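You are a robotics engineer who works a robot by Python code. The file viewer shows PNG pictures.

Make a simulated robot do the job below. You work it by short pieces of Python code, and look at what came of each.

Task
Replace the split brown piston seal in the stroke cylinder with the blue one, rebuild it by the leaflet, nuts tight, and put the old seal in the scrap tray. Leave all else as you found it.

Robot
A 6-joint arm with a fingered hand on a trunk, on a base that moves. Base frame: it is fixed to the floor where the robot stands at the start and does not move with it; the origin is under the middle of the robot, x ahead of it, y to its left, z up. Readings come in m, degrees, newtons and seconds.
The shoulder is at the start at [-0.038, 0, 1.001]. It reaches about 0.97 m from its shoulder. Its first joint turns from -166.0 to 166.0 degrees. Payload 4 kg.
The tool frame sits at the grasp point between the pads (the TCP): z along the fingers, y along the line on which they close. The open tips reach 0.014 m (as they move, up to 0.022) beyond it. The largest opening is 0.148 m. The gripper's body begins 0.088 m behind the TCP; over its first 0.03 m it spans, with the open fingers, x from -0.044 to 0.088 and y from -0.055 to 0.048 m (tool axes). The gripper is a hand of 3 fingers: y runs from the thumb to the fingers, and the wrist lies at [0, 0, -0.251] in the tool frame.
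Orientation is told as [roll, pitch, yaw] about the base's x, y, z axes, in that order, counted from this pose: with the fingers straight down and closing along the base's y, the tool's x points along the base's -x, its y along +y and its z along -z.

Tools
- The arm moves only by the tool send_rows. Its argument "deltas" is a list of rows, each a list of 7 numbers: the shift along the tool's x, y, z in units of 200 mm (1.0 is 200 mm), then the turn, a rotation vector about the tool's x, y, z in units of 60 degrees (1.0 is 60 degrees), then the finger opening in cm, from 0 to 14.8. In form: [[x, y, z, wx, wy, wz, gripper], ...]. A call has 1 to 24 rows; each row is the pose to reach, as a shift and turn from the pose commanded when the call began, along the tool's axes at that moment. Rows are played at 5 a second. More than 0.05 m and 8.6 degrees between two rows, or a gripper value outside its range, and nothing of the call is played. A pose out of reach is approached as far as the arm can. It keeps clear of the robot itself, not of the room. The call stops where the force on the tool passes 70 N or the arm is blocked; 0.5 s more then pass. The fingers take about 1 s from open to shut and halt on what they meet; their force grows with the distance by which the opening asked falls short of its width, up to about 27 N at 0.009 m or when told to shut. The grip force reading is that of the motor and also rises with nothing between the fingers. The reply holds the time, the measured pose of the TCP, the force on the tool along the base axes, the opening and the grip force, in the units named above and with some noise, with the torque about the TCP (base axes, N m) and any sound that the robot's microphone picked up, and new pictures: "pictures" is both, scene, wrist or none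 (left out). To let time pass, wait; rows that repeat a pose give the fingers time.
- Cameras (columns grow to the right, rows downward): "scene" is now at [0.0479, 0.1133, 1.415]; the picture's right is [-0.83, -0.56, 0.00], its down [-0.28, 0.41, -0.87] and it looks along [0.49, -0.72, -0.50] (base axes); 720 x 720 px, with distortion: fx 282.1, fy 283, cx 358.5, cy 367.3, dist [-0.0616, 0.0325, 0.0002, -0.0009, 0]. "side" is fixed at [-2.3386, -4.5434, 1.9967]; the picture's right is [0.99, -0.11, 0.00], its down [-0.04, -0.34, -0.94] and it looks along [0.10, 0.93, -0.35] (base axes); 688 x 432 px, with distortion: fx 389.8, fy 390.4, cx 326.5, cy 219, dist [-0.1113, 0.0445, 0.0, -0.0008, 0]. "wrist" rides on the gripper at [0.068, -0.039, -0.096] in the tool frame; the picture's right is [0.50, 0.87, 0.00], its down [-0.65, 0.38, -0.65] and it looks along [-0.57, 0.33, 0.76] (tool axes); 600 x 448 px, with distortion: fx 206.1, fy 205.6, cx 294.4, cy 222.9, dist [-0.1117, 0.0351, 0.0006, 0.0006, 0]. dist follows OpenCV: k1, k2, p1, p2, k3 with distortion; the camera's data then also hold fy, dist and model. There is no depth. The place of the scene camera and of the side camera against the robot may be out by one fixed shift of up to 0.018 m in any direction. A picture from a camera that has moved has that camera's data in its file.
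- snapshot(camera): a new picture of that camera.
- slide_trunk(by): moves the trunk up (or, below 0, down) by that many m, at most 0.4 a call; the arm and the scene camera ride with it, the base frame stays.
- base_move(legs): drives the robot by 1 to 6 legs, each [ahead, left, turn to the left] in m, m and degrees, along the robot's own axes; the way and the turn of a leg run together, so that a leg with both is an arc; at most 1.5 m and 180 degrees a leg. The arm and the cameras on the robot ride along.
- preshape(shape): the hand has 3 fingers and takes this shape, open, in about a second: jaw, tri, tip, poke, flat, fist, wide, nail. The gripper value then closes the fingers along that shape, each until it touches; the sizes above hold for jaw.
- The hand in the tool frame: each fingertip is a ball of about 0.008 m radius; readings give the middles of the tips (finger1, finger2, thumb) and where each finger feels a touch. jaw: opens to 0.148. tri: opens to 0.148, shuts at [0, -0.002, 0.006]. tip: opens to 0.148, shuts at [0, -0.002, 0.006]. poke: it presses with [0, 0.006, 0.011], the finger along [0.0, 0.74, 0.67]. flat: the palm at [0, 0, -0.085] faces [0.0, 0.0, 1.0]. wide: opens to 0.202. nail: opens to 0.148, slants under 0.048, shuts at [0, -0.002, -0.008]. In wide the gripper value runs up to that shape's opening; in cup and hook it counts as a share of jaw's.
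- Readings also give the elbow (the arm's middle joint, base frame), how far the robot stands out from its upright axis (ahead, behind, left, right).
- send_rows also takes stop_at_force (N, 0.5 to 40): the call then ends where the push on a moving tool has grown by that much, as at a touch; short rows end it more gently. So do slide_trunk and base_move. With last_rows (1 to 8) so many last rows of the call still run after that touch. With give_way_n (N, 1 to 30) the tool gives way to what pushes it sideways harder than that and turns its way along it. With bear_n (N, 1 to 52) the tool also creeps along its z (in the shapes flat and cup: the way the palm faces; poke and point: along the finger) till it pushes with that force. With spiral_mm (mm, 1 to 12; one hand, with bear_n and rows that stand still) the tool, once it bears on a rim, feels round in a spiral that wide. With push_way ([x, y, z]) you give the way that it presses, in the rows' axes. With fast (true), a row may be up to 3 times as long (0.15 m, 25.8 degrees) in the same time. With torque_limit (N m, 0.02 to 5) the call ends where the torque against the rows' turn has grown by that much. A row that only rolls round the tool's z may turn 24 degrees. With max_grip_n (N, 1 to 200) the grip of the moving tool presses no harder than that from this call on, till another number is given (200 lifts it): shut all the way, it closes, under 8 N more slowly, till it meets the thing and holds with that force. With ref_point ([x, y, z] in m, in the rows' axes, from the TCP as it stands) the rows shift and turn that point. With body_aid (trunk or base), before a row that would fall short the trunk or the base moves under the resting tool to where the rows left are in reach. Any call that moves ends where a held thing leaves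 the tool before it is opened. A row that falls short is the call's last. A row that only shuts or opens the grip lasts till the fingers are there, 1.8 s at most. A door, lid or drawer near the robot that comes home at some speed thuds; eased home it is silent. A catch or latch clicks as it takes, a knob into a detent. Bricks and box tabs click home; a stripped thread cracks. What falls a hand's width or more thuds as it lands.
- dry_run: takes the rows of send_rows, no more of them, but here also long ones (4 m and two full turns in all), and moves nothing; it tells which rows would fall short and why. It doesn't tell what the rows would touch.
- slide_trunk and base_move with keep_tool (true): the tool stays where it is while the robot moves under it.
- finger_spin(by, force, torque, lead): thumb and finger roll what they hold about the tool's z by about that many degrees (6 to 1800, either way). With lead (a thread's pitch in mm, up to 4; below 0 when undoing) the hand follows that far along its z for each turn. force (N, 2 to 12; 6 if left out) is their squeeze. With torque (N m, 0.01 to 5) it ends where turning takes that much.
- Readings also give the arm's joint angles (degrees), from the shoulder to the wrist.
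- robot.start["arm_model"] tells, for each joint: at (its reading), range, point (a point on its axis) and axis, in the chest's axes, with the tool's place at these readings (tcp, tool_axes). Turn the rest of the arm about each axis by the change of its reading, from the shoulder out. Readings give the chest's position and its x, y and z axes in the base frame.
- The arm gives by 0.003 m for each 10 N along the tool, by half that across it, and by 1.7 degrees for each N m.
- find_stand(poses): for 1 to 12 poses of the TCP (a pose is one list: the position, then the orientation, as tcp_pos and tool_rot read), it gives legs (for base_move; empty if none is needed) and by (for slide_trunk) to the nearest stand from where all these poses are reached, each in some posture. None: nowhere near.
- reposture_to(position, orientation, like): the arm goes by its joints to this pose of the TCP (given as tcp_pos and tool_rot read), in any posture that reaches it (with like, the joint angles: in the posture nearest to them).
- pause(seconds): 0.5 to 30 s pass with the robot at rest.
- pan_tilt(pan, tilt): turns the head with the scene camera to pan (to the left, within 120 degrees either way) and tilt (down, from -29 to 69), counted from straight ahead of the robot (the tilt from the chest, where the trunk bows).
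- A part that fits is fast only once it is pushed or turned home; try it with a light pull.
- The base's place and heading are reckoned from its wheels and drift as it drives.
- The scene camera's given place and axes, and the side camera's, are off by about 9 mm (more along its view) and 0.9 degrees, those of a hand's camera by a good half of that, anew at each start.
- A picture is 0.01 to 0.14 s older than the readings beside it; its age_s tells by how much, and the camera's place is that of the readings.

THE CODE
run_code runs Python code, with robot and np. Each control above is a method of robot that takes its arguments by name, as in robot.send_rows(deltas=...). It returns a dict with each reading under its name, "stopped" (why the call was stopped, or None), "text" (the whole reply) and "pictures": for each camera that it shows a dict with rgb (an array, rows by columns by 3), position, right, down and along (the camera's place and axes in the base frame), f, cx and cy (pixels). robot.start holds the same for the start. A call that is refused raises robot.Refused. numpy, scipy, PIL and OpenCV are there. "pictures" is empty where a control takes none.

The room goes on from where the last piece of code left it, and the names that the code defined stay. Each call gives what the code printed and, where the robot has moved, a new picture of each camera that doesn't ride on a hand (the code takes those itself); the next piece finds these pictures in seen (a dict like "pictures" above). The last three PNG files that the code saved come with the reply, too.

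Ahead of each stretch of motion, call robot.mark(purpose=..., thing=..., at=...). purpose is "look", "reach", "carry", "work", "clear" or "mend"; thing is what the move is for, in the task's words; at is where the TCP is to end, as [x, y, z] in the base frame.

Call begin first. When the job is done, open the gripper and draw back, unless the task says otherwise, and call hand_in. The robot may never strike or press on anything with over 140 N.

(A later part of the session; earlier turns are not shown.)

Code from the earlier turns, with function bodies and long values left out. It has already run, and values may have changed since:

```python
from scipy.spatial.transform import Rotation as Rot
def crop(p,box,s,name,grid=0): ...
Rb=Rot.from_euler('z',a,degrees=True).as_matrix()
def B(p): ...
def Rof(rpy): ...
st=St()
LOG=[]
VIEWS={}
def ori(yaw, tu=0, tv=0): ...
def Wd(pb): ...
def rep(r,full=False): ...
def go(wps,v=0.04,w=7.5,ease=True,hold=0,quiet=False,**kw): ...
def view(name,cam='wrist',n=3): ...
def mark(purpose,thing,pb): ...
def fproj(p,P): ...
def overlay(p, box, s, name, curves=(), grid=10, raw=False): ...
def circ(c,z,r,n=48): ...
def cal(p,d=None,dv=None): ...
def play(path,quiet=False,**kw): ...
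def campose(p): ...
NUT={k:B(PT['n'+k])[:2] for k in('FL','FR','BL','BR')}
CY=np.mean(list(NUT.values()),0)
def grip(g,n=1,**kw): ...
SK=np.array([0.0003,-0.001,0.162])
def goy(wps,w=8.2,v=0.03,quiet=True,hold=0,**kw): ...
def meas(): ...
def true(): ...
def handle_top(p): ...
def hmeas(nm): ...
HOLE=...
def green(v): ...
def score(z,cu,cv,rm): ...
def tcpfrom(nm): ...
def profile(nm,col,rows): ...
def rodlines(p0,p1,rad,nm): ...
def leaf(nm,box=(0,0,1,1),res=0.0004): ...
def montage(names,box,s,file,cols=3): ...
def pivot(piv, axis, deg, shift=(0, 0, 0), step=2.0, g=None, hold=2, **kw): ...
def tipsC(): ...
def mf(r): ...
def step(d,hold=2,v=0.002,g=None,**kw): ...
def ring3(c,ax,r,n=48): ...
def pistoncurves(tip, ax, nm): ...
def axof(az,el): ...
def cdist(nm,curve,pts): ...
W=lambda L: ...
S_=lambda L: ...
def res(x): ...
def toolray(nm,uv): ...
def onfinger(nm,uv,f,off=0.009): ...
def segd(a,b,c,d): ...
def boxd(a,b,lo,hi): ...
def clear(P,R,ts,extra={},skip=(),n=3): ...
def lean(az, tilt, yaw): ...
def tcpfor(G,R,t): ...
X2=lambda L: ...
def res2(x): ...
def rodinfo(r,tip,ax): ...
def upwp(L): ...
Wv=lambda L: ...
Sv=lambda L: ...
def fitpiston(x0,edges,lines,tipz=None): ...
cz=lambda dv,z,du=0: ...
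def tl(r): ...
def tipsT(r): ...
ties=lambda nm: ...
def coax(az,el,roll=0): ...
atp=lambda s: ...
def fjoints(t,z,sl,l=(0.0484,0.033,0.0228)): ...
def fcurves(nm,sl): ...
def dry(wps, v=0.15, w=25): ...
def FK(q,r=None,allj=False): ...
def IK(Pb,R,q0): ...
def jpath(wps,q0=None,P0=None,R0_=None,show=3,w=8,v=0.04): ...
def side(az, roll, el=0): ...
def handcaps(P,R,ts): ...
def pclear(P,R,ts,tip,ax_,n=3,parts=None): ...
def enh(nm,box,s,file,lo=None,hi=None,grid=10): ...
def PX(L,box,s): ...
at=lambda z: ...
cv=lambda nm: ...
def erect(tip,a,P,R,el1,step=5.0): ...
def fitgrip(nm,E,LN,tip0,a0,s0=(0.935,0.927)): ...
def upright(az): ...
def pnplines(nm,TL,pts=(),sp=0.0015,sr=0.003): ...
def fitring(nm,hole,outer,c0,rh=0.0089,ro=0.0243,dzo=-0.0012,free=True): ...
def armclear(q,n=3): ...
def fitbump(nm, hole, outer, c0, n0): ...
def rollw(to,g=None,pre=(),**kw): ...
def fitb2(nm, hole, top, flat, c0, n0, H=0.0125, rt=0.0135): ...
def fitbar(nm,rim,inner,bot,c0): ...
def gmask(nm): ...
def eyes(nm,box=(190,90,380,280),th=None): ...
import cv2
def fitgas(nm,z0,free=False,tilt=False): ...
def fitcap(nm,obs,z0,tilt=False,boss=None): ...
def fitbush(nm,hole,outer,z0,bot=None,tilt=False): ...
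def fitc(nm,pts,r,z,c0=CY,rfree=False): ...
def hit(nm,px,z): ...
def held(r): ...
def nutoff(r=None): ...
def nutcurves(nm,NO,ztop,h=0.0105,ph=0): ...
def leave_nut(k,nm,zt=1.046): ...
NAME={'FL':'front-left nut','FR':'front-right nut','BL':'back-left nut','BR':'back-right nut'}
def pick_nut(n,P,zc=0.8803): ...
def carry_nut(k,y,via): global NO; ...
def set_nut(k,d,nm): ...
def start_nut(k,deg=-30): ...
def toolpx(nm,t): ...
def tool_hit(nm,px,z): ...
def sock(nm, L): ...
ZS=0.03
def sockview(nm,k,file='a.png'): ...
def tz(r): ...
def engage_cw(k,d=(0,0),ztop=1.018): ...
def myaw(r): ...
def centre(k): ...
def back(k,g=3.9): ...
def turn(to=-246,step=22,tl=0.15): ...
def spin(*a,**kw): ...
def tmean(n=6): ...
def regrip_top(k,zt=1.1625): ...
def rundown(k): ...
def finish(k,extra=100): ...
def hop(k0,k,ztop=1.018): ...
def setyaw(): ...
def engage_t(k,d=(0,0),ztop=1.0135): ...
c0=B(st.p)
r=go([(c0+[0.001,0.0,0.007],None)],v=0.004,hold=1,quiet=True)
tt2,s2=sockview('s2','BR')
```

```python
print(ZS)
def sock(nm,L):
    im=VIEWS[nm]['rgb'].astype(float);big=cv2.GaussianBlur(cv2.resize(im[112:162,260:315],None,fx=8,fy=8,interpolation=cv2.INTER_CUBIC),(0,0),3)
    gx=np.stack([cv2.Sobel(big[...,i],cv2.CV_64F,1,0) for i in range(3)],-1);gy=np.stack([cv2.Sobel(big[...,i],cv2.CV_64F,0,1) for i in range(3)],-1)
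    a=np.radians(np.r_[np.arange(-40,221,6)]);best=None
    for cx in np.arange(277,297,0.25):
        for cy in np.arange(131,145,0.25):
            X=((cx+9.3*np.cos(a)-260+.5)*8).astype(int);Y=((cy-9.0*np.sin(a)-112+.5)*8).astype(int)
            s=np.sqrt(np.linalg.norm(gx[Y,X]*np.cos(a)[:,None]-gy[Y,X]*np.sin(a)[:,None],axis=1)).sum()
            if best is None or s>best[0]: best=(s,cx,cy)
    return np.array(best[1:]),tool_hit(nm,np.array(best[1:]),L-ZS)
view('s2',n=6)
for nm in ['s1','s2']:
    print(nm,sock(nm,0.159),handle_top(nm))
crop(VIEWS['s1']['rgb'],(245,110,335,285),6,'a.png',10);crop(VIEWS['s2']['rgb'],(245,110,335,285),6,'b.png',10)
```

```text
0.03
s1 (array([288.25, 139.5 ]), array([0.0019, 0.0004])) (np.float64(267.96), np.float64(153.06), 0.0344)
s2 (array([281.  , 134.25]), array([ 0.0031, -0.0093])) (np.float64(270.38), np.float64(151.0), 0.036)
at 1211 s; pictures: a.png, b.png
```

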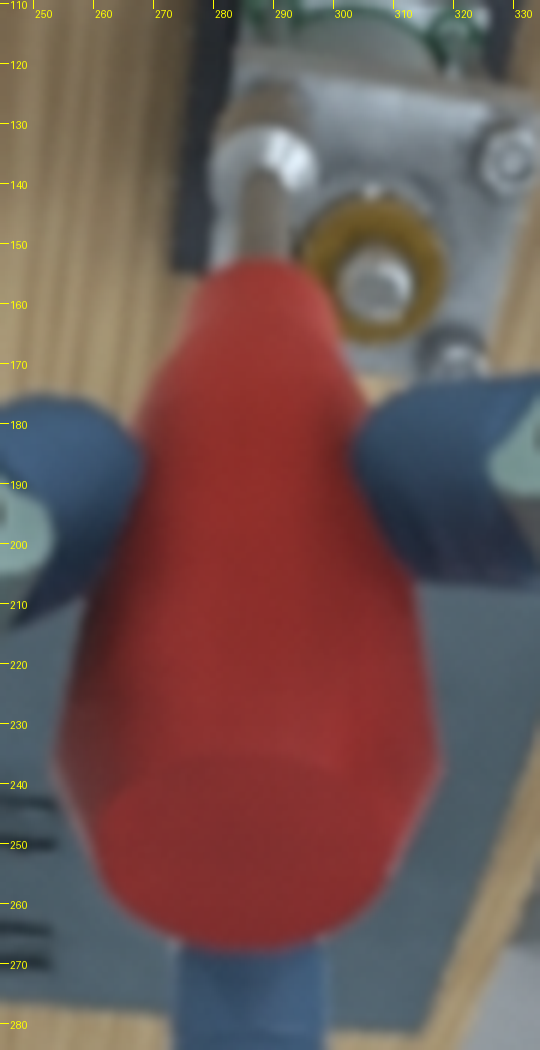

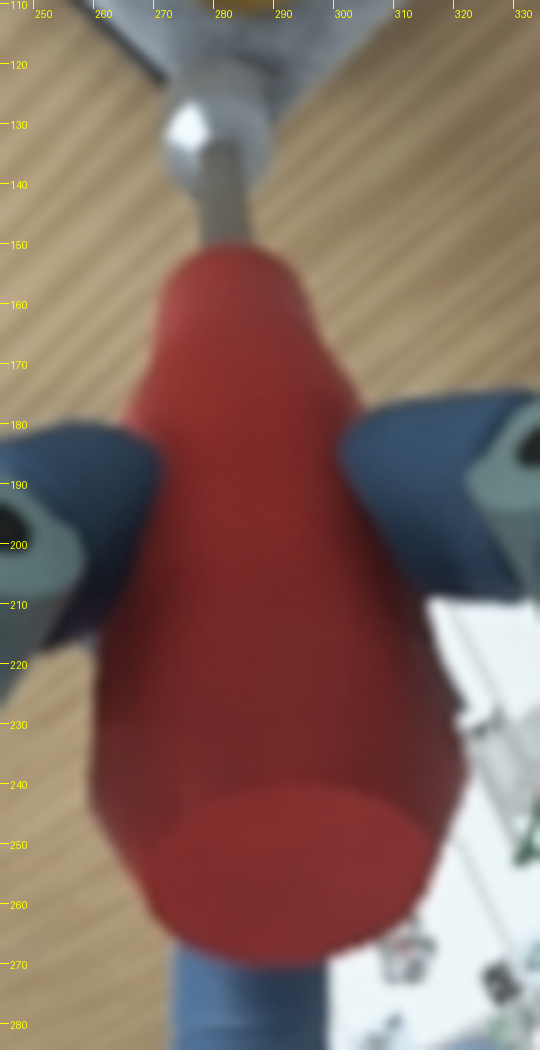

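```python
from scipy.ndimage import map_coordinates,gaussian_filter
from scipy.optimize import minimize
def bushfit(nm):
    p=VIEWS[nm];q=cal(p);im=p['rgb'].astype(float);br=gaussian_filter((im[...,0]-im[...,2])/(im.sum(2)+30),0.5)
    red=(im[...,0]-im[...,1])/(im.sum(2)+30)
    a=np.radians(np.arange(0,360,5));D=np.c_[np.cos(a),np.sin(a),0*a]
    def smp(img,c,r):
        uv=fproj(q,(np.r_[c,1.0255]+D*r)@Rb.T);return map_coordinates(img,[uv[:,1],uv[:,0]],order=1)
    ok=(smp(red,CY,0.019)<0.12)&(smp(red,CY,0.014)<0.2)
    best=max(((( smp(br,CY+[x,y],0.0149)-smp(br,CY+[x,y],0.0175))[ok].mean(),x,y) for x in np.arange(-0.004,0.0041,0.0002) for y in np.arange(-0.004,0.0041,0.0002)))
    return np.array(best[1:]),ok.mean()
for nm in ['s1','s2']: print(nm,bushfit(nm))
GC=np.array([0.0020,0.0008,0.005])
def axis(nm):
    L=0.162-(handle_top(nm)[2]-0.0323);px,t=sock(nm,L);t=t-[0.0008,-0.0004]
    sh=np.r_[t,L-ZS];a=sh-GC;a/=np.linalg.norm(a);return a,sh+a*ZS
def upright(yaw,a):
    Q=Rot.align_vectors([[0,0,1]],[a])[0].as_matrix();return ori(yaw)@Q
def tipoff(nm,k):
    a,tip=axis(nm);P,R=campose(nm);s=B(P+R@tip);e,f=bushfit(nm);off=s[:2]-e-NUT[k]
    print('axis',a.round(3),'tip_t',tip.round(4),'lean',np.degrees(B(R@a)[:2]).round(1),'tip',s.round(4),'bush err',e*1000,round(f,2),'off',(off*1000).round(1));return a,tip,off,s
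a,tip,off,s=tipoff('s2','BR')
R=upright(st.yaw,a);tipc=B(st.p+st.R@tip);tgt=np.r_[tipc[:2]-off,tipc[2]-(s[2]-1.0165)]
mark('mend',NAME['BR'],tgt-B(R@tip))
r=go([(tgt-B(R@tip),R)],v=0.006,w=2,hold=1,quiet=True);rep(r)
view('s3',n=4);a3,tip3,off3,s3=tipoff('s3','BR')
overlay('s3',(255,85,335,165),11,'a.png',[circ(NUT['BR'],1.0125,0.0075),circ(s3,s3[2],0.0095),circ(CY,1.031,0.007),circ(CY,1.0255,0.0162)])
```

```text
s1 (array([ 0.0012, -0.002 ]), np.float64(0.7638888888888888))
s2 (array([0.0006, 0.0006]), np.float64(1.0))
axis [ 0.004 -0.079  0.997] tip_t [ 0.0026 -0.0113  0.1582] lean [-4.3 -0.8] tip [ 0.7411 -0.5423  1.0192] bush err [0.6 0.6] 1.0 off [-7.4 -2.3]
t 1211.9 tcpB [ 0.7456 -0.5407  1.1728] rotB [  4.5  -0.3 -75.2] F_B [ 0.4  0.7 -1.7] T_B [-0.01 -0.02  0.01] w 0.0253 ff 27.3 stop None
   | touch: [[0.0143, 0.008, 0.0065], [-0.0107, 0.008, 0.0073], [-0.0002, -0.0136, 0.0026]]
   | joints allow a turn about the tool's z of: [190.0, -150.0]
axis [ 0.002 -0.078  0.997] tip_t [ 0.0023 -0.0112  0.1582] lean [ 0.  -0.1] tip [ 0.7471 -0.5405  1.0161] bush err [-0.2  0.6] 1.0 off [-0.6 -0.5]
at 1212 s; pictures: scene, side, a.png
```

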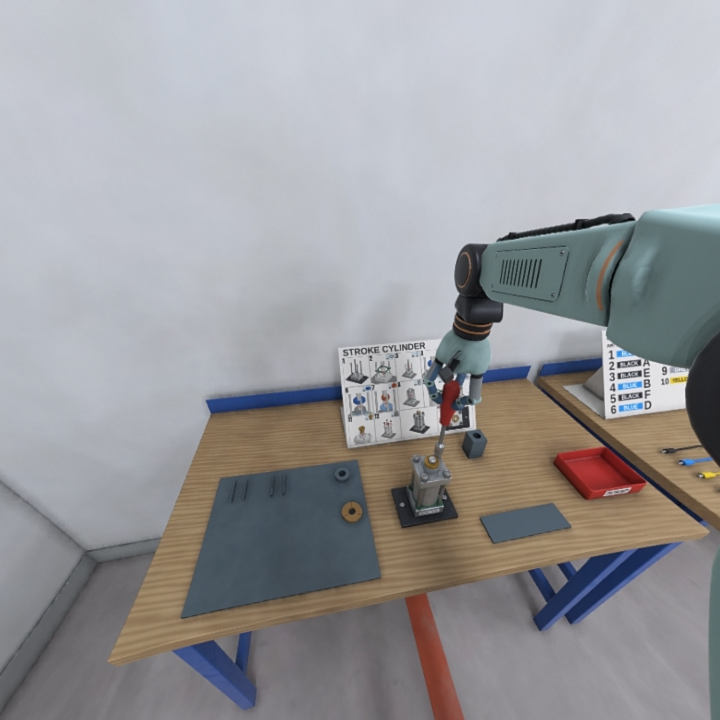

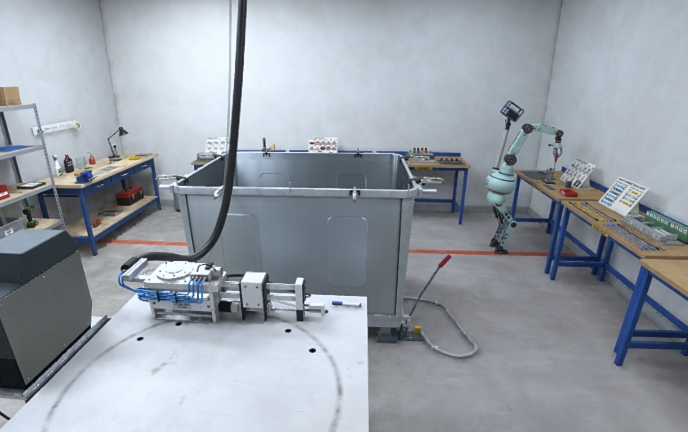

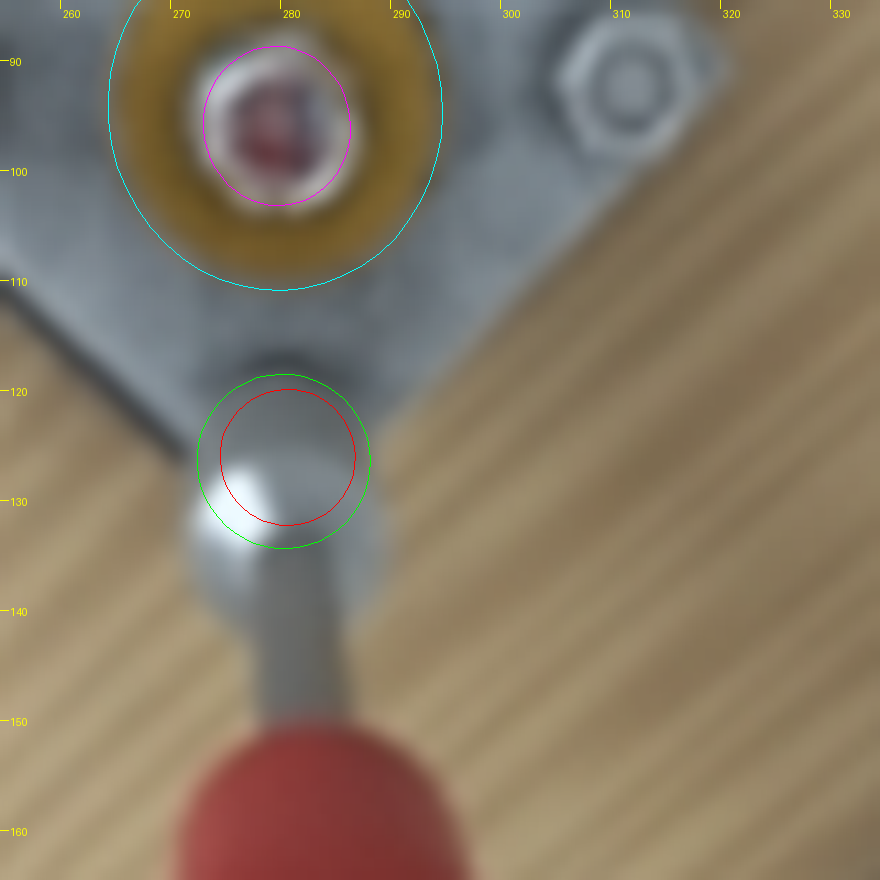

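```python
def axroll(deg,step,tip,dz=0):
    n=int(np.ceil(abs(deg)/step));c=st.p+st.R@tip;out=[]
    for f in np.arange(1,n+1)/n:
        R=Rot.from_euler('z',deg*f,degrees=True).as_matrix()@st.R;out.append((c-R@tip+[0,0,dz*f],R,st.g))
    return out
def tipz(r,tip): return (np.array(r['tcp_pos'])+Rof(r['tool_rot'])@tip)[2]
a,tip=a3,tip3
c0=B(st.p);xy=c0[:2]-off3
mark('work',NAME['BR'],[*xy,c0[2]-0.015])
r=go([([*xy,c0[2]-0.002],None),([*xy,c0[2]-0.017],None)],v=0.0012,ease=False,stop_at_force=2,quiet=True);rep(r);print('tip z',tipz(r,tip))
if tipz(r,tip)>1.005:
    r=play(axroll(-68,4,tip),bear_n=3,push_way=list(map(float,a)),torque_limit=0.13,quiet=True)
    if r['stopped']: setyaw()
    else: st.yaw-=68
    rep(r);print('tip z',tipz(r,tip),st.yaw)
view('s3',n=4);a3,tip3,off3,s3=tipoff('s3','BR')
```

```text
t 1213.7 tcpB [ 0.7475 -0.5407  1.1683] rotB [  4.5  -0.3 -75.1] F_B [-0.1 -0.5  0. ] T_B [-0.03 -0.01  0.01] w 0.025 ff 27.2 stop stopped in row 6: the force on the tool changed by as much as was asked; the commanded pose now lies on the row's line, as far along as the tool got
   | touch: [[0.0144, 0.0078, 0.0075], [-0.0123, 0.0084, 0.0066], [0.0002, -0.0129, 0.0038]]
   | joints allow a turn about the tool's z of: [190.0, -150.0]
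   | stopped in row 6: the force on the tool changed by as much as was asked; the commanded pose now lies on the row's line, as far along as the tool got
tip z 1.0096929301602564
t 1215.3 tcpB [ 0.7479 -0.542   1.1689] rotB [  4.8  -0.3 -92.5] F_B [0.4 0.5 0. ] T_B [-0.01 -0.02  0.11] w 0.0251 ff 27.1 stop stopped in row 6: the torque grew by the amount asked; the commanded pose is now the measured one
   | touch: [[0.0134, 0.0108, 0.0073], [-0.012, 0.0058, 0.0081], [0.0, -0.0136, 0.0027]]
   | joints allow a turn about the tool's z of: [170.0, -170.0]
   | stopped in row 6: the torque grew by the amount asked; the commanded pose is now the measured one
tip z 1.0103018342012118 -92.48348830756757
axis [-0.001 -0.095  0.995] tip_t [ 0.0018 -0.0139  0.1586] lean [-0.7 -0.3] tip [ 0.7465 -0.5411  1.0104] bush err [-0.8  0. ] 1.0 off [-0.6 -0.5]
at 1215 s; pictures: scene, side
```

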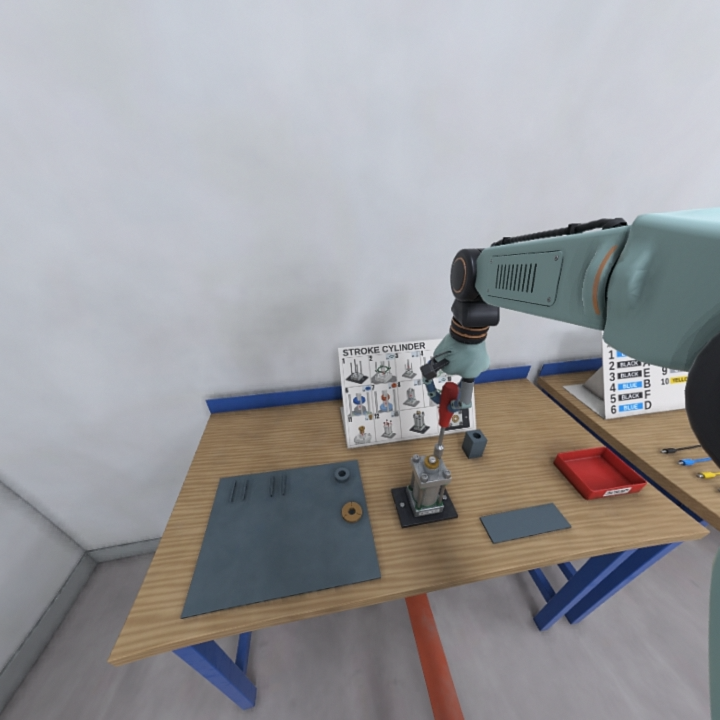

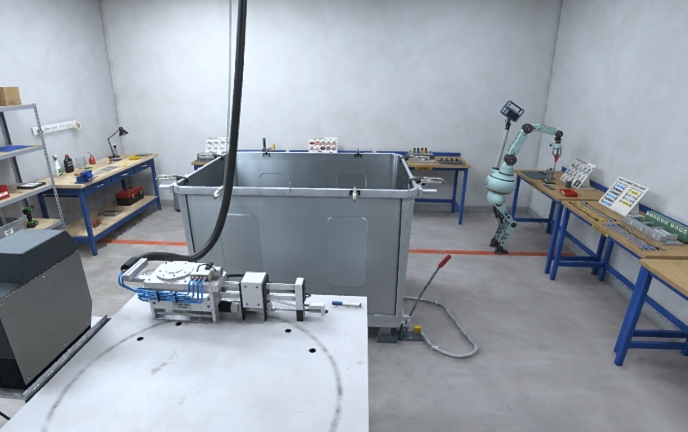

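```python
a,tip=a3,tip3
pa=axroll(12,3,tip);pa+= [pa[-1]]*3
r=play(pa,bear_n=3.5,push_way=list(map(float,a)),quiet=True);st.yaw+=12;rep(r);print('tip z',tipz(r,tip),st.yaw)
view('s3',n=4);a3,tip3,off3,s3=tipoff('s3','BR')
```

```text
t 1217.1 tcpB [ 0.7473 -0.5412  1.1661] rotB [  5.   -0.6 -81. ] F_B [ 0.6 -0.6  2.3] T_B [-0.07 -0.06 -0.19] w 0.0247 ff 26.7 stop None
   | mean force: [0.23, -0.46, 2.4]
   | touch: [[0.0146, 0.0084, 0.0077], [-0.011, 0.0088, 0.0087], [-0.0004, -0.0124, 0.0032]]
   | joints allow a turn about the tool's z of: [180.0, -150.0]
tip z 1.00691641510816 -80.48348830756757
axis [ 0.008 -0.101  0.995] tip_t [ 0.0032 -0.0147  0.1578] lean [-0.8 -0.3] tip [ 0.746  -0.5398  1.0087] bush err [-1.   1.4] 1.0 off [-0.9 -0.6]
at 1217 s; pictures: scene, side
```

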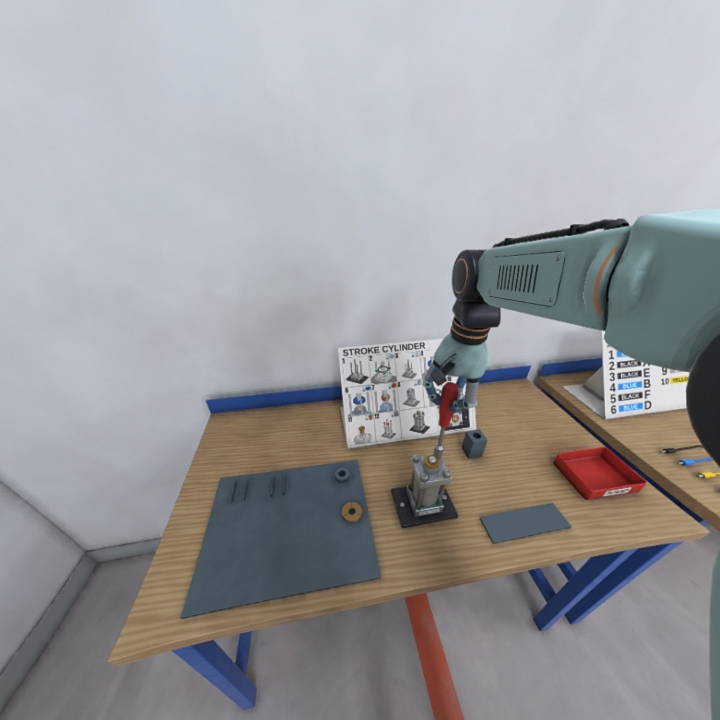

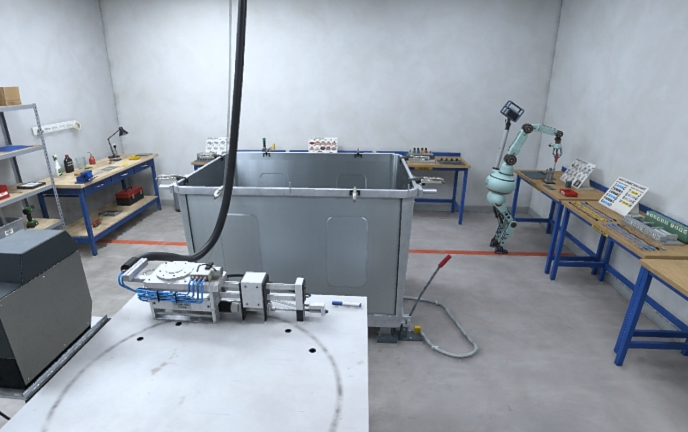

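```python
a,tip=a3,tip3
pa=axroll(-7,2.4,tip);pa+= [pa[-1]]*6
r=play(pa,bear_n=3.5,push_way=list(map(float,a)),quiet=True);st.yaw-=7;rep(r);print('tip z',tipz(r,tip),st.yaw)
view('s3',n=4);a3,tip3,off3,s3=tipoff('s3','BR')
```

```text
t 1219.3 tcpB [ 0.7469 -0.5411  1.1588] rotB [  4.8  -0.4 -87.8] F_B [-0.4  0.5  2.8] T_B [ 0.01 -0.01  0.03] w 0.0244 ff 26.8 stop None
   | mean force: [-0.02, 0.1, -0.03]
   | touch: [[0.015, 0.009, 0.0079], [-0.0109, 0.0085, 0.0081], [0.0, -0.0131, 0.0048]]
   | joints allow a turn about the tool's z of: [180.0, -160.0]
tip z 1.00026192181105 -87.48348830756757
axis [ 0.006 -0.094  0.996] tip_t [ 0.0028 -0.0137  0.1582] lean [-0.6 -0.1] tip [ 0.7463 -0.5408  1.002 ] bush err [-0.8  0.2] 1.0 off [-0.8 -0.4]
at 1219 s; pictures: scene, side
```

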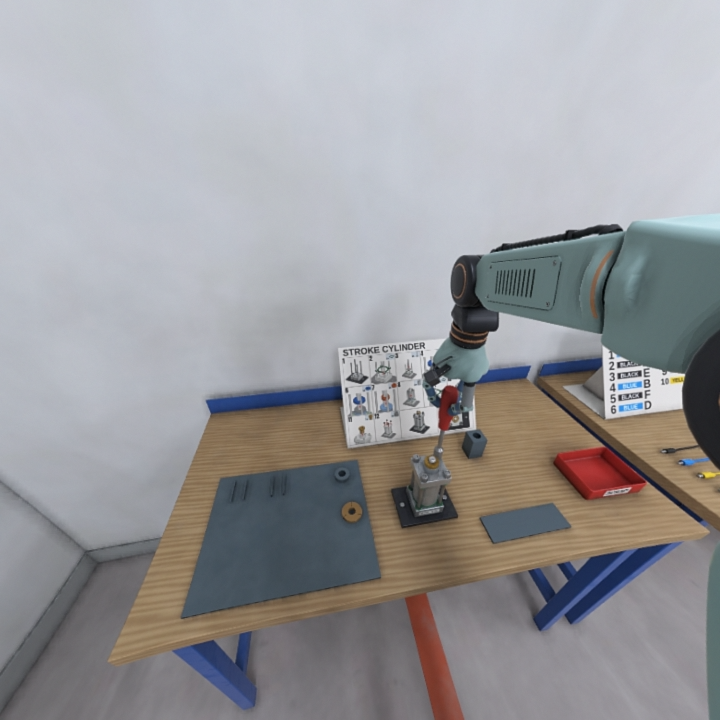

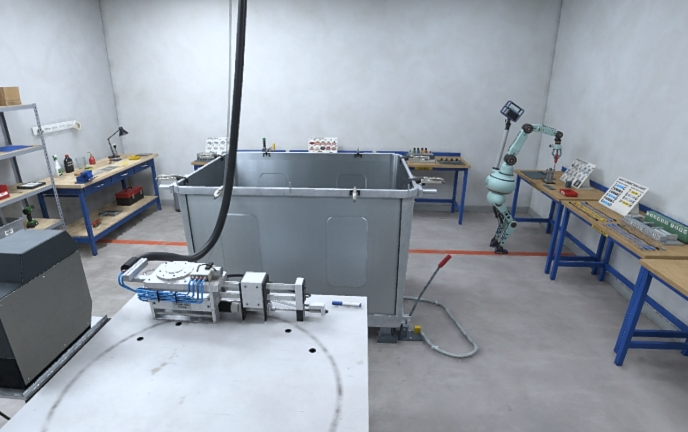

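```python
a,tip=a3,tip3
def tq(n=4):
    return np.mean([tz(robot.pause(seconds=0.5)) for i in range(n)])
def snug(tip,target=0.43,steps=(12,8,10,12,14,16,18,20,20),first=True):
    tot=0
    for i,dg in enumerate(steps):
        r=play(axroll(-dg,5,tip,dz=0.0006 if (i==0 and first) else 0),torque_limit=0.36,quiet=True)
        if r['stopped']: y0=st.yaw;st.yaw+=15;setyaw();tot+=y0-st.yaw
        else: st.yaw-=dg;tot+=dg
        r2=robot.pause(seconds=0.5);T=(tz(r)+tz(r2))/2
        print('turned',round(tot),'T %.2f'%T,round(tz(r),2),round(tz(r2),2),'F',B(np.array(r2['wrist_force'])).round(1),'w',r['width'],[l for l in (r['text']+r2['text']).split('\n') if 'heard' in l],r['stopped'] or '')
        if T>=target-0.02 or not held(r): break
    return T
T=snug(tip)
```

```text
turned 12 T 0.30 0.26 0.35 F [-0.7 -0.5  3. ] w 0.0245 [] 
turned 20 T 0.34 0.35 0.33 F [-0.1 -1.6  3.3] w 0.0234 [] 
turned 30 T 0.43 0.42 0.45 F [-1.2 -2.8  2.4] w 0.0233 []
at 1224 s; pictures: scene, side
```

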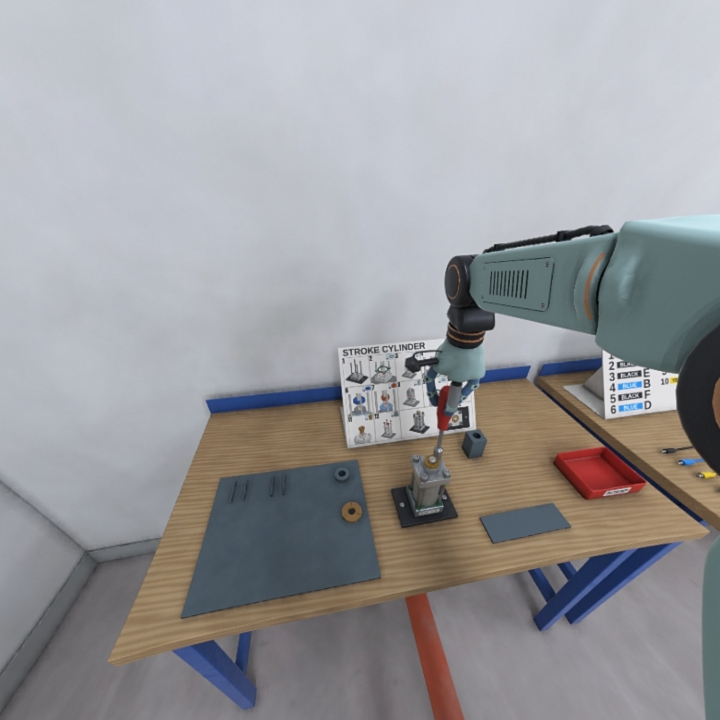

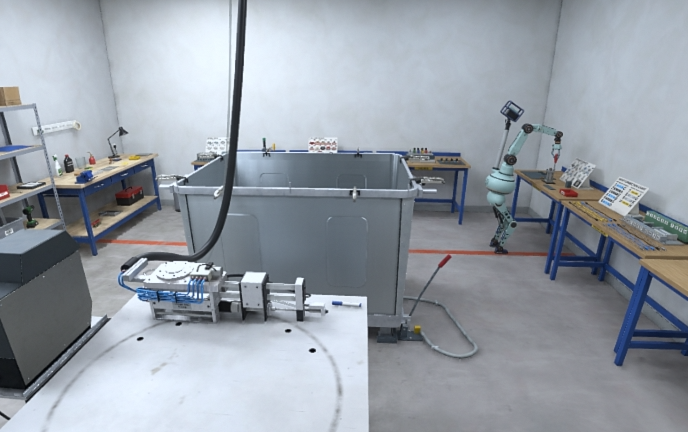

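```python
for l in LOG:
    if 'wrist_torque' in l and l['time_s']<420 and tz(l)<-0.09 and l['tcp_pos'][2]>1.14:
        print(l['time_s'], np.round(B(np.array(l['tcp_pos'])),4), l['tool_rot'], 'Tz',round(tz(l),2), l['width'], (l['stopped'] or '')[:60])
print([ (l['time_s'],[x for x in l['text'].split('\n') if 'heard' in x]) for l in LOG if 'heard' in l.get('text','')])
```

```text
154.1 [ 0.6946 -0.5396  1.1648] [0.3, -0.3, -9.2] Tz -0.14 0.0317 
208.3 [ 0.7456 -0.4871  1.1685] [-0.1, -0.1, -9.1] Tz -0.11 0.0253 
[(620.7, ['heard: pop']), (789.0, ['heard: snap'])]
at 1224 s; pictures: none, as the robot has not moved
```

```python
mark('reach','nut driver',[*NUT['BR'],1.1625])
r=grip(3.9);print(r.get('touch'),r['width'])
if r.get('touch') and any(r['touch']): r=grip(4.3);print(r.get('touch'))
P,R=meas();c0=B(st.p);d=np.r_[np.clip(NUT['BR']-B(P)[:2],-0.003,0.003),np.clip(1.162-B(P)[2],-0.004,0.004)];print(d,st.yaw)
y0=st.yaw+5;n=int(np.ceil((62-y0)/22))
path=[(Wd(c0+d*0.3),ori(y0),st.g)]+[(Wd(c0+d*(0.3+0.7*i/n)),ori(y0+(62-y0)*i/n),st.g) for i in range(1,n+1)]
r=play(path,quiet=True);st.yaw=62;rep(r);hmeas('tmp');true()
r=grip(0);print('w',r['width'],r['finger_force'],r.get('touch'))
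```

```text
None 0.0387
[0.0019 0.0028 0.0014] -117.48348830756757
t 1228.1 tcpB [ 0.7474 -0.5387  1.1597] rotB [ 0.1  0.1 61.7] F_B [ 0.4 -0.3  0.3] T_B [-0.02  0.02  0.  ] w 0.0387 ff 0.0 stop None
   | joints allow a turn about the tool's z of: [320.0, -10.0]
   handle (np.float64(266.78), np.float64(151.82), 0.0336) abs 1.1933
   meas [ 0.7485 -0.5393  1.1602] [ 0.1   0.13 61.77] cmd [ 0.7495 -0.5392  1.1601]
w 0.0291 19.4 [[0.0172, 0.0099, 0.0041], [-0.0132, 0.0096, 0.0045], [0.0019, -0.0157, 0.0048]]
at 1229 s; pictures: scene, side
```

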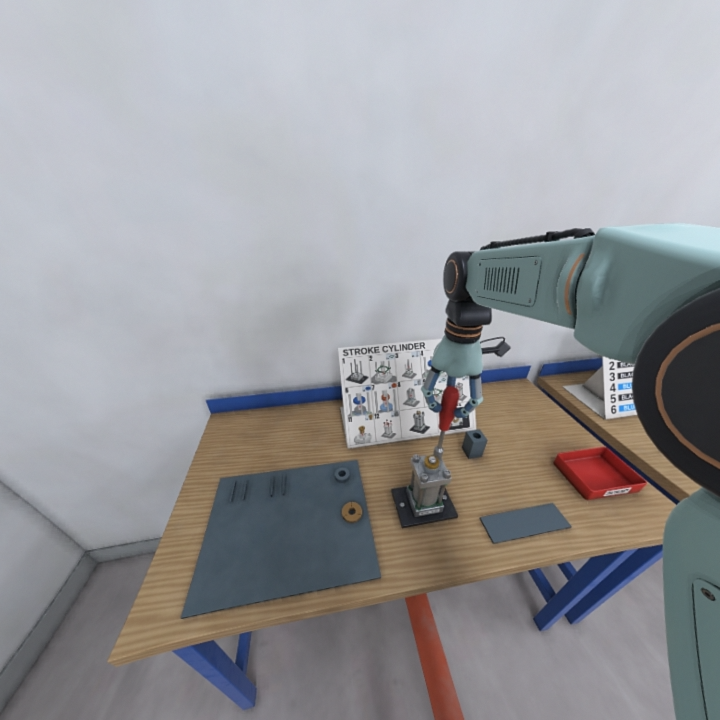

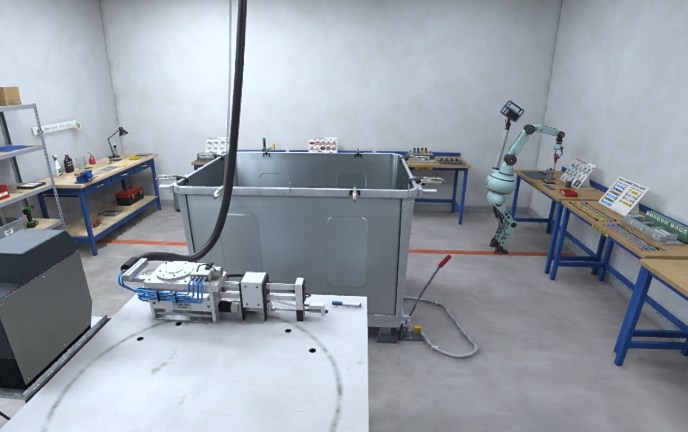

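```python
mark('carry','nut driver',[*NUT['FL'],1.177]);c0=B(st.p)
r=go([(c0+[0,0,0.021],None,0)],v=0.007,ease=False,stop_at_force=8,quiet=True);rep(r)
def gcentre(r):
    T=np.array(r['touch']);A=2*(T[1:,:2]-T[0,:2]);b=(T[1:,:2]**2).sum(1)-(T[0,:2]**2).sum();return np.r_[np.linalg.solve(A,b),0.005]
if not r['stopped']:
    GC[:]=gcentre(r);print('GC',GC);view('s4',n=4);a,tip=axis('s4');print(a,tip)
    R=upright(62,a);o=B(R@tip);m=(NUT['BR']+NUT['FL'])/2;c1=B(st.p)
    t=np.r_[NUT['FL'],1.0175]-o;zc=1.031+0.012-o[2]
    r=go([([c1[0],c1[1],zc-0.006],R),([*m,zc],None),([t[0],t[1],zc-0.005],None),(t,None)],v=0.016,hold=1,quiet=True);rep(r)
    GC[:]=(GC+gcentre(r))/2;view('s3',n=4);a3,tip3,off3,s3=tipoff('s3','FL')
    overlay('s3',(255,85,335,165),11,'a.png',[circ(NUT['FL'],1.0125,0.0075),circ(s3,s3[2],0.0095),circ(CY,1.031,0.007),circ(CY,1.0255,0.0162)])
```

```text
t 1230.4 tcpB [ 0.7472 -0.5386  1.1814] rotB [ 0.   0.1 61.7] F_B [ 0.3 -0.1 -0.9] T_B [-0.03  0.03  0.05] w 0.0291 ff 27.2 stop None
   | touch: [[0.0165, 0.0109, 0.0054], [-0.0107, 0.009, 0.0049], [0.0022, -0.0149, 0.0054]]
   | joints allow a turn about the tool's z of: [320.0, -10.0]
GC [0.0035 0.0012 0.005 ]
[-0.0415  0.0014  0.9991] [-0.0029  0.0015  0.1595]
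t 1232.5 tcpB [ 0.6968 -0.4846  1.1776] rotB [ 0.2  2.5 61.5] F_B [-0.3 -1.6 -1.5] T_B [ 0.03  0.02 -0.03] w 0.0289 ff 27.3 stop None
   | touch: [[0.0181, 0.0103, 0.0055], [-0.0119, 0.0103, 0.0045], [0.0033, -0.0144, 0.0049]]
   | joints allow a turn about the tool's z of: [320.0, -20.0]
axis [-0.041 -0.003  0.999] tip_t [-0.003   0.0014  0.1599] lean [-0.  -0.1] tip [ 0.6951 -0.4869  1.0168] bush err [-0.4 -0.4] 1.0 off [0.2 1.6]
at 1233 s; pictures: scene, side, a.png
```

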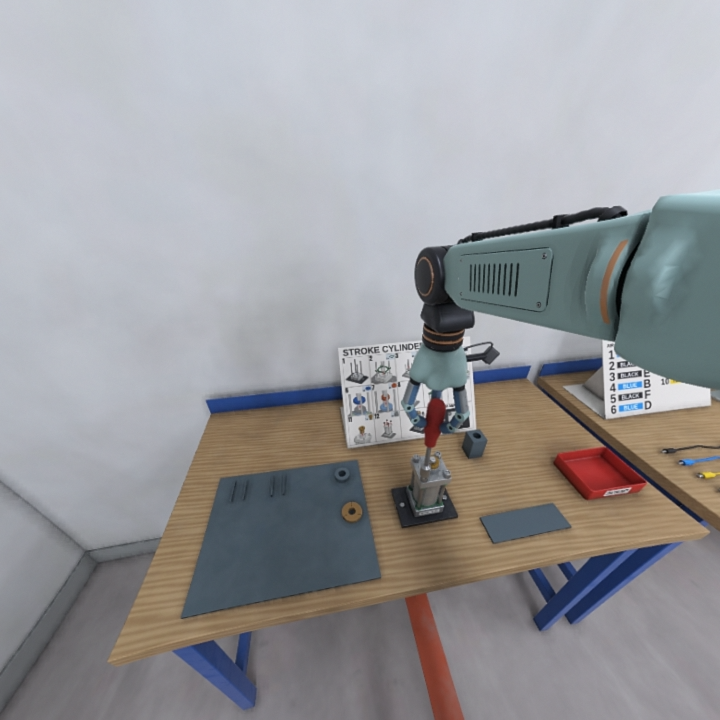

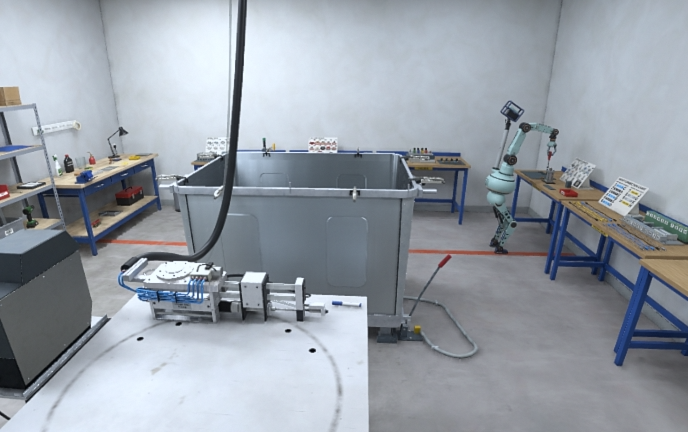

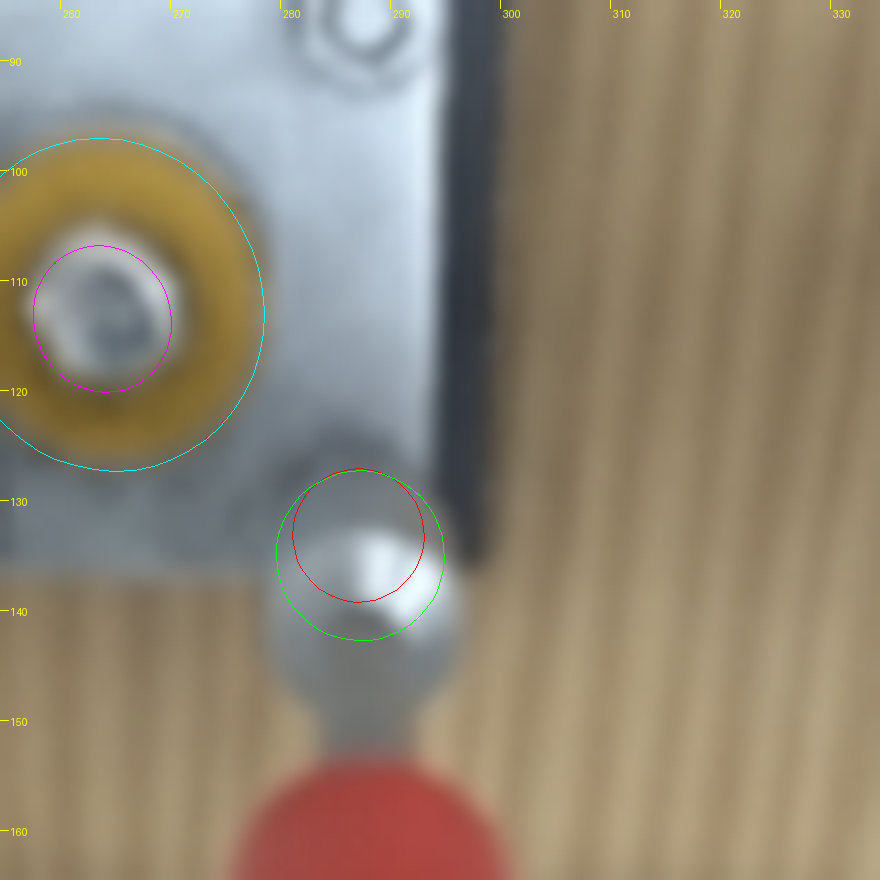

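```python
a,tip=a3,tip3
c0=B(st.p);xy=c0[:2]-off3
mark('work',NAME['FL'],[*xy,c0[2]-0.016])
r=go([([*xy,c0[2]-0.0025],None),([*xy,c0[2]-0.018],None)],v=0.0012,ease=False,stop_at_force=2,quiet=True);rep(r);print('tip z',tipz(r,tip))
if tipz(r,tip)>1.005:
    r=play(axroll(-68,4,tip),bear_n=3,push_way=list(map(float,a)),torque_limit=0.13,quiet=True)
    if r['stopped']: setyaw()
    else: st.yaw-=68
    rep(r);print('tip z',tipz(r,tip),st.yaw)
view('s3',n=4);a3,tip3,off3,s3=tipoff('s3','FL')
```

```text
t 1236.2 tcpB [ 0.6964 -0.4854  1.1588] rotB [ 0.1  2.5 61.6] F_B [ 0.9  1.2 -1. ] T_B [ 0.12 -0.07  0.01] w 0.028 ff 26.9 stop None
   | touch: [[0.0182, 0.01, 0.0043], [-0.0095, 0.0093, 0.0057], [0.0023, -0.0148, 0.0039]]
   | joints allow a turn about the tool's z of: [320.0, -20.0]
tip z 0.9989484557935863
axis [-0.054 -0.003  0.999] tip_t [-0.0051  0.0013  0.1609] lean [0.5 0.4] tip [ 0.6951 -0.488   0.9993] bush err [-0.6 -0.2] 1.0 off [0.4 0.3]
at 1236 s; pictures: scene, side
```

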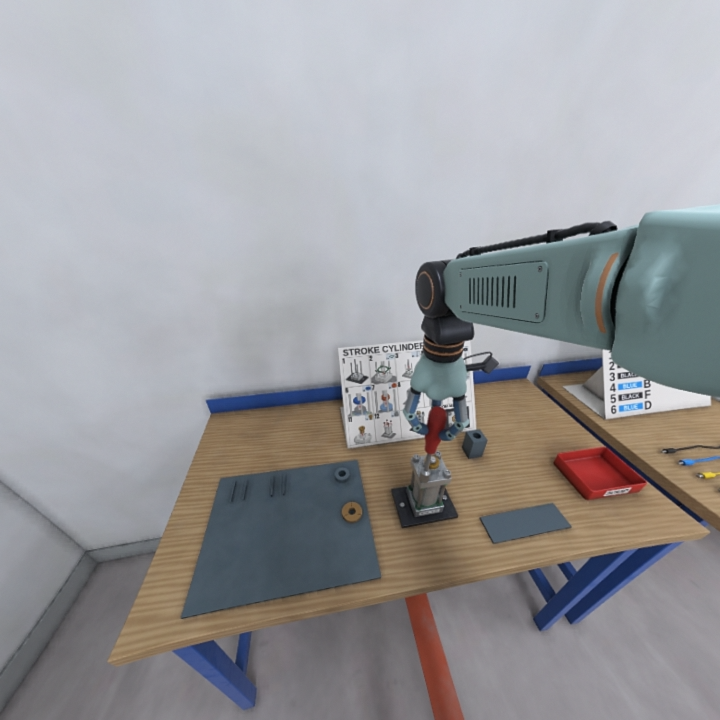

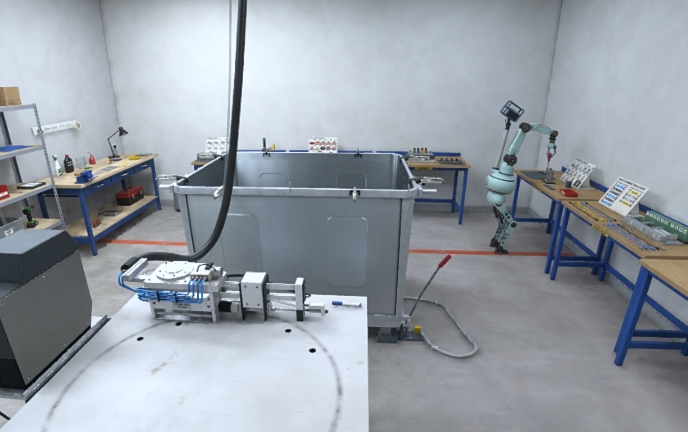

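```python
a,tip=a3,tip3
T=snug(tip,steps=(20,10,12,14,16,18,20),first=False)
```

```text
turned 20 T 0.39 0.38 0.39 F [ 2.4  2.7 -4.1] w 0.0277 [] 
turned 30 T 0.31 0.28 0.33 F [ 1.6 -0.9 -1.6] w 0.0274 [] 
turned 42 T 0.61 0.59 0.64 F [ 2.5 -3.7  0.2] w 0.027 []
at 1241 s; pictures: scene, side
```

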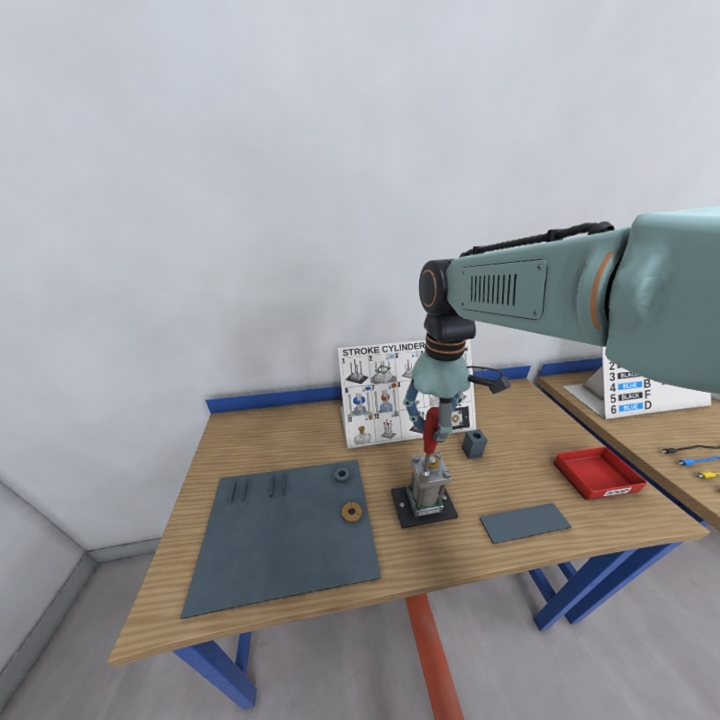

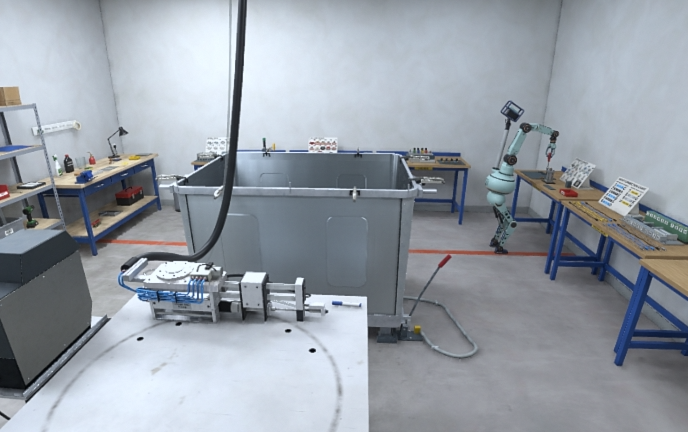

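```python
mark('reach','nut driver',[*NUT['FL'],1.162])
r=grip(3.9);print(r.get('touch'),r['width'],[l for l in r['text'].split('\n') if 'heard' in l])
P,R=meas();c0=B(st.p);d=np.r_[np.clip(NUT['FL']-B(P)[:2],-0.005,0.005),np.clip(1.161-B(P)[2],-0.004,0.004)];print(d,st.yaw)
r=go([(c0+d,ori(st.yaw))],v=0.004,w=2,quiet=True);rep(r);hmeas('tmp');true()
r=grip(0);print('w',r['width'],r['finger_force'],r.get('touch'))
mark('carry','nut driver',[HOLE[0],HOLE[1],1.105]);c0=B(st.p)
r=go([(c0+[0,0,0.021],None,0)],v=0.007,ease=False,stop_at_force=8,quiet=True);rep(r)
GC[:]=gcentre(r);view('s4',n=4);a,tip=axis('s4');print(GC,a,tip)
```

```text
None 0.0381 []
[-0.0032 -0.0004  0.0025] 20
t 1243.3 tcpB [ 0.695  -0.4874  1.1599] rotB [-0.   0.2 19.9] F_B [-0.5 -1.1 -0.3] T_B [ 0.03 -0.03 -0.01] w 0.0379 ff 0.1 stop None
   | joints allow a turn about the tool's z of: [280.0, -60.0]
   handle (np.float64(267.78), np.float64(153.39), 0.0343) abs 1.1942
   meas [ 0.6955 -0.4878  1.1605] [-0.04  0.3  19.89] cmd [ 0.6948 -0.4888  1.1615]
w 0.0264 26.8 [[0.0128, 0.0093, 0.0047], [-0.0132, 0.0065, 0.0053], [-0.0001, -0.0156, 0.0054]]
t 1247.1 tcpB [ 0.6925 -0.487   1.1814] rotB [ 0.   0.2 20. ] F_B [-0.6  0.2 -1.5] T_B [-0.04 -0.01  0.04] w 0.0266 ff 27.0 stop None
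   | touch: [[0.012, 0.0092, 0.0051], [-0.0137, 0.0068, 0.0045], [0.0005, -0.0157, 0.0054]]
   | joints allow a turn about the tool's z of: [280.0, -60.0]
[-0.0001 -0.0003  0.005 ] [0.0063 0.0089 0.9999] [0.0009 0.001  0.1583]
at 1247 s; pictures: scene, side
```

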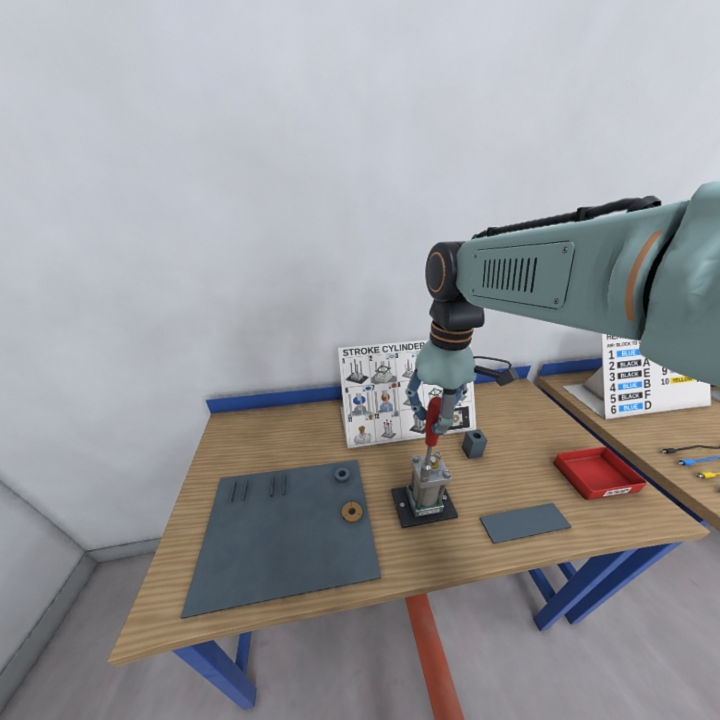

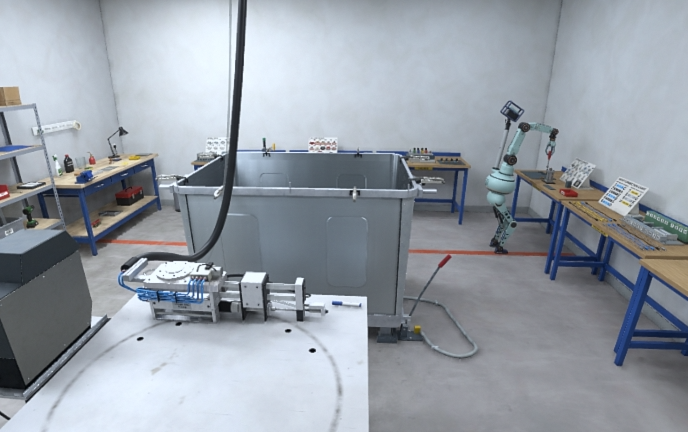

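```python
c0=B(st.p);R=ori(-50);o=B(R@tip);t=np.r_[HOLE[:2],0.9335+0.012]-o;print(t)
r=goy([([c0[0]+0.002,c0[1]-0.002,1.203],18,0),([0.735,-0.545,1.207],3,0),([0.80,-0.645,1.185],-28,0),([t[0]-0.004,t[1]+0.006,1.128],-48,0),(t,-50,0)],v=0.03,hold=1);rep(r);true()
view('h1',n=4);a,tip=axis('h1');P,R=campose('h1');s=B(P+R@tip);print('tip',s,(s[:2]-HOLE[:2])*1000)
overlay('h1',(245,85,335,175),10,'a.png',[circ(HOLE[:2],0.9335,0.012),circ(s,s[2],0.0095)])
```

```text
[ 0.8484 -0.7153  1.1038]
t 1250.4 tcpB [ 0.8473 -0.7138  1.1021] rotB [  0.1   0.  -50.1] F_B [ 0.1  0.  -1.5] T_B [ 0.01 -0.01  0.  ] w 0.0265 ff 27.0 stop None
   | touch: [[0.0128, 0.0091, 0.0043], [-0.0146, 0.007, 0.0056], [0.0018, -0.015, 0.0048]]
   | joints allow a turn about the tool's z of: [230.0, -110.0]
   meas [ 0.8482 -0.7153  1.1036] [  0.06   0.04 -50.06] cmd [ 0.8484 -0.7153  1.1038]
tip [ 0.8479 -0.7147  0.946 ] [-0.7 -0.7]
at 1250 s; pictures: scene, side, a.png
```

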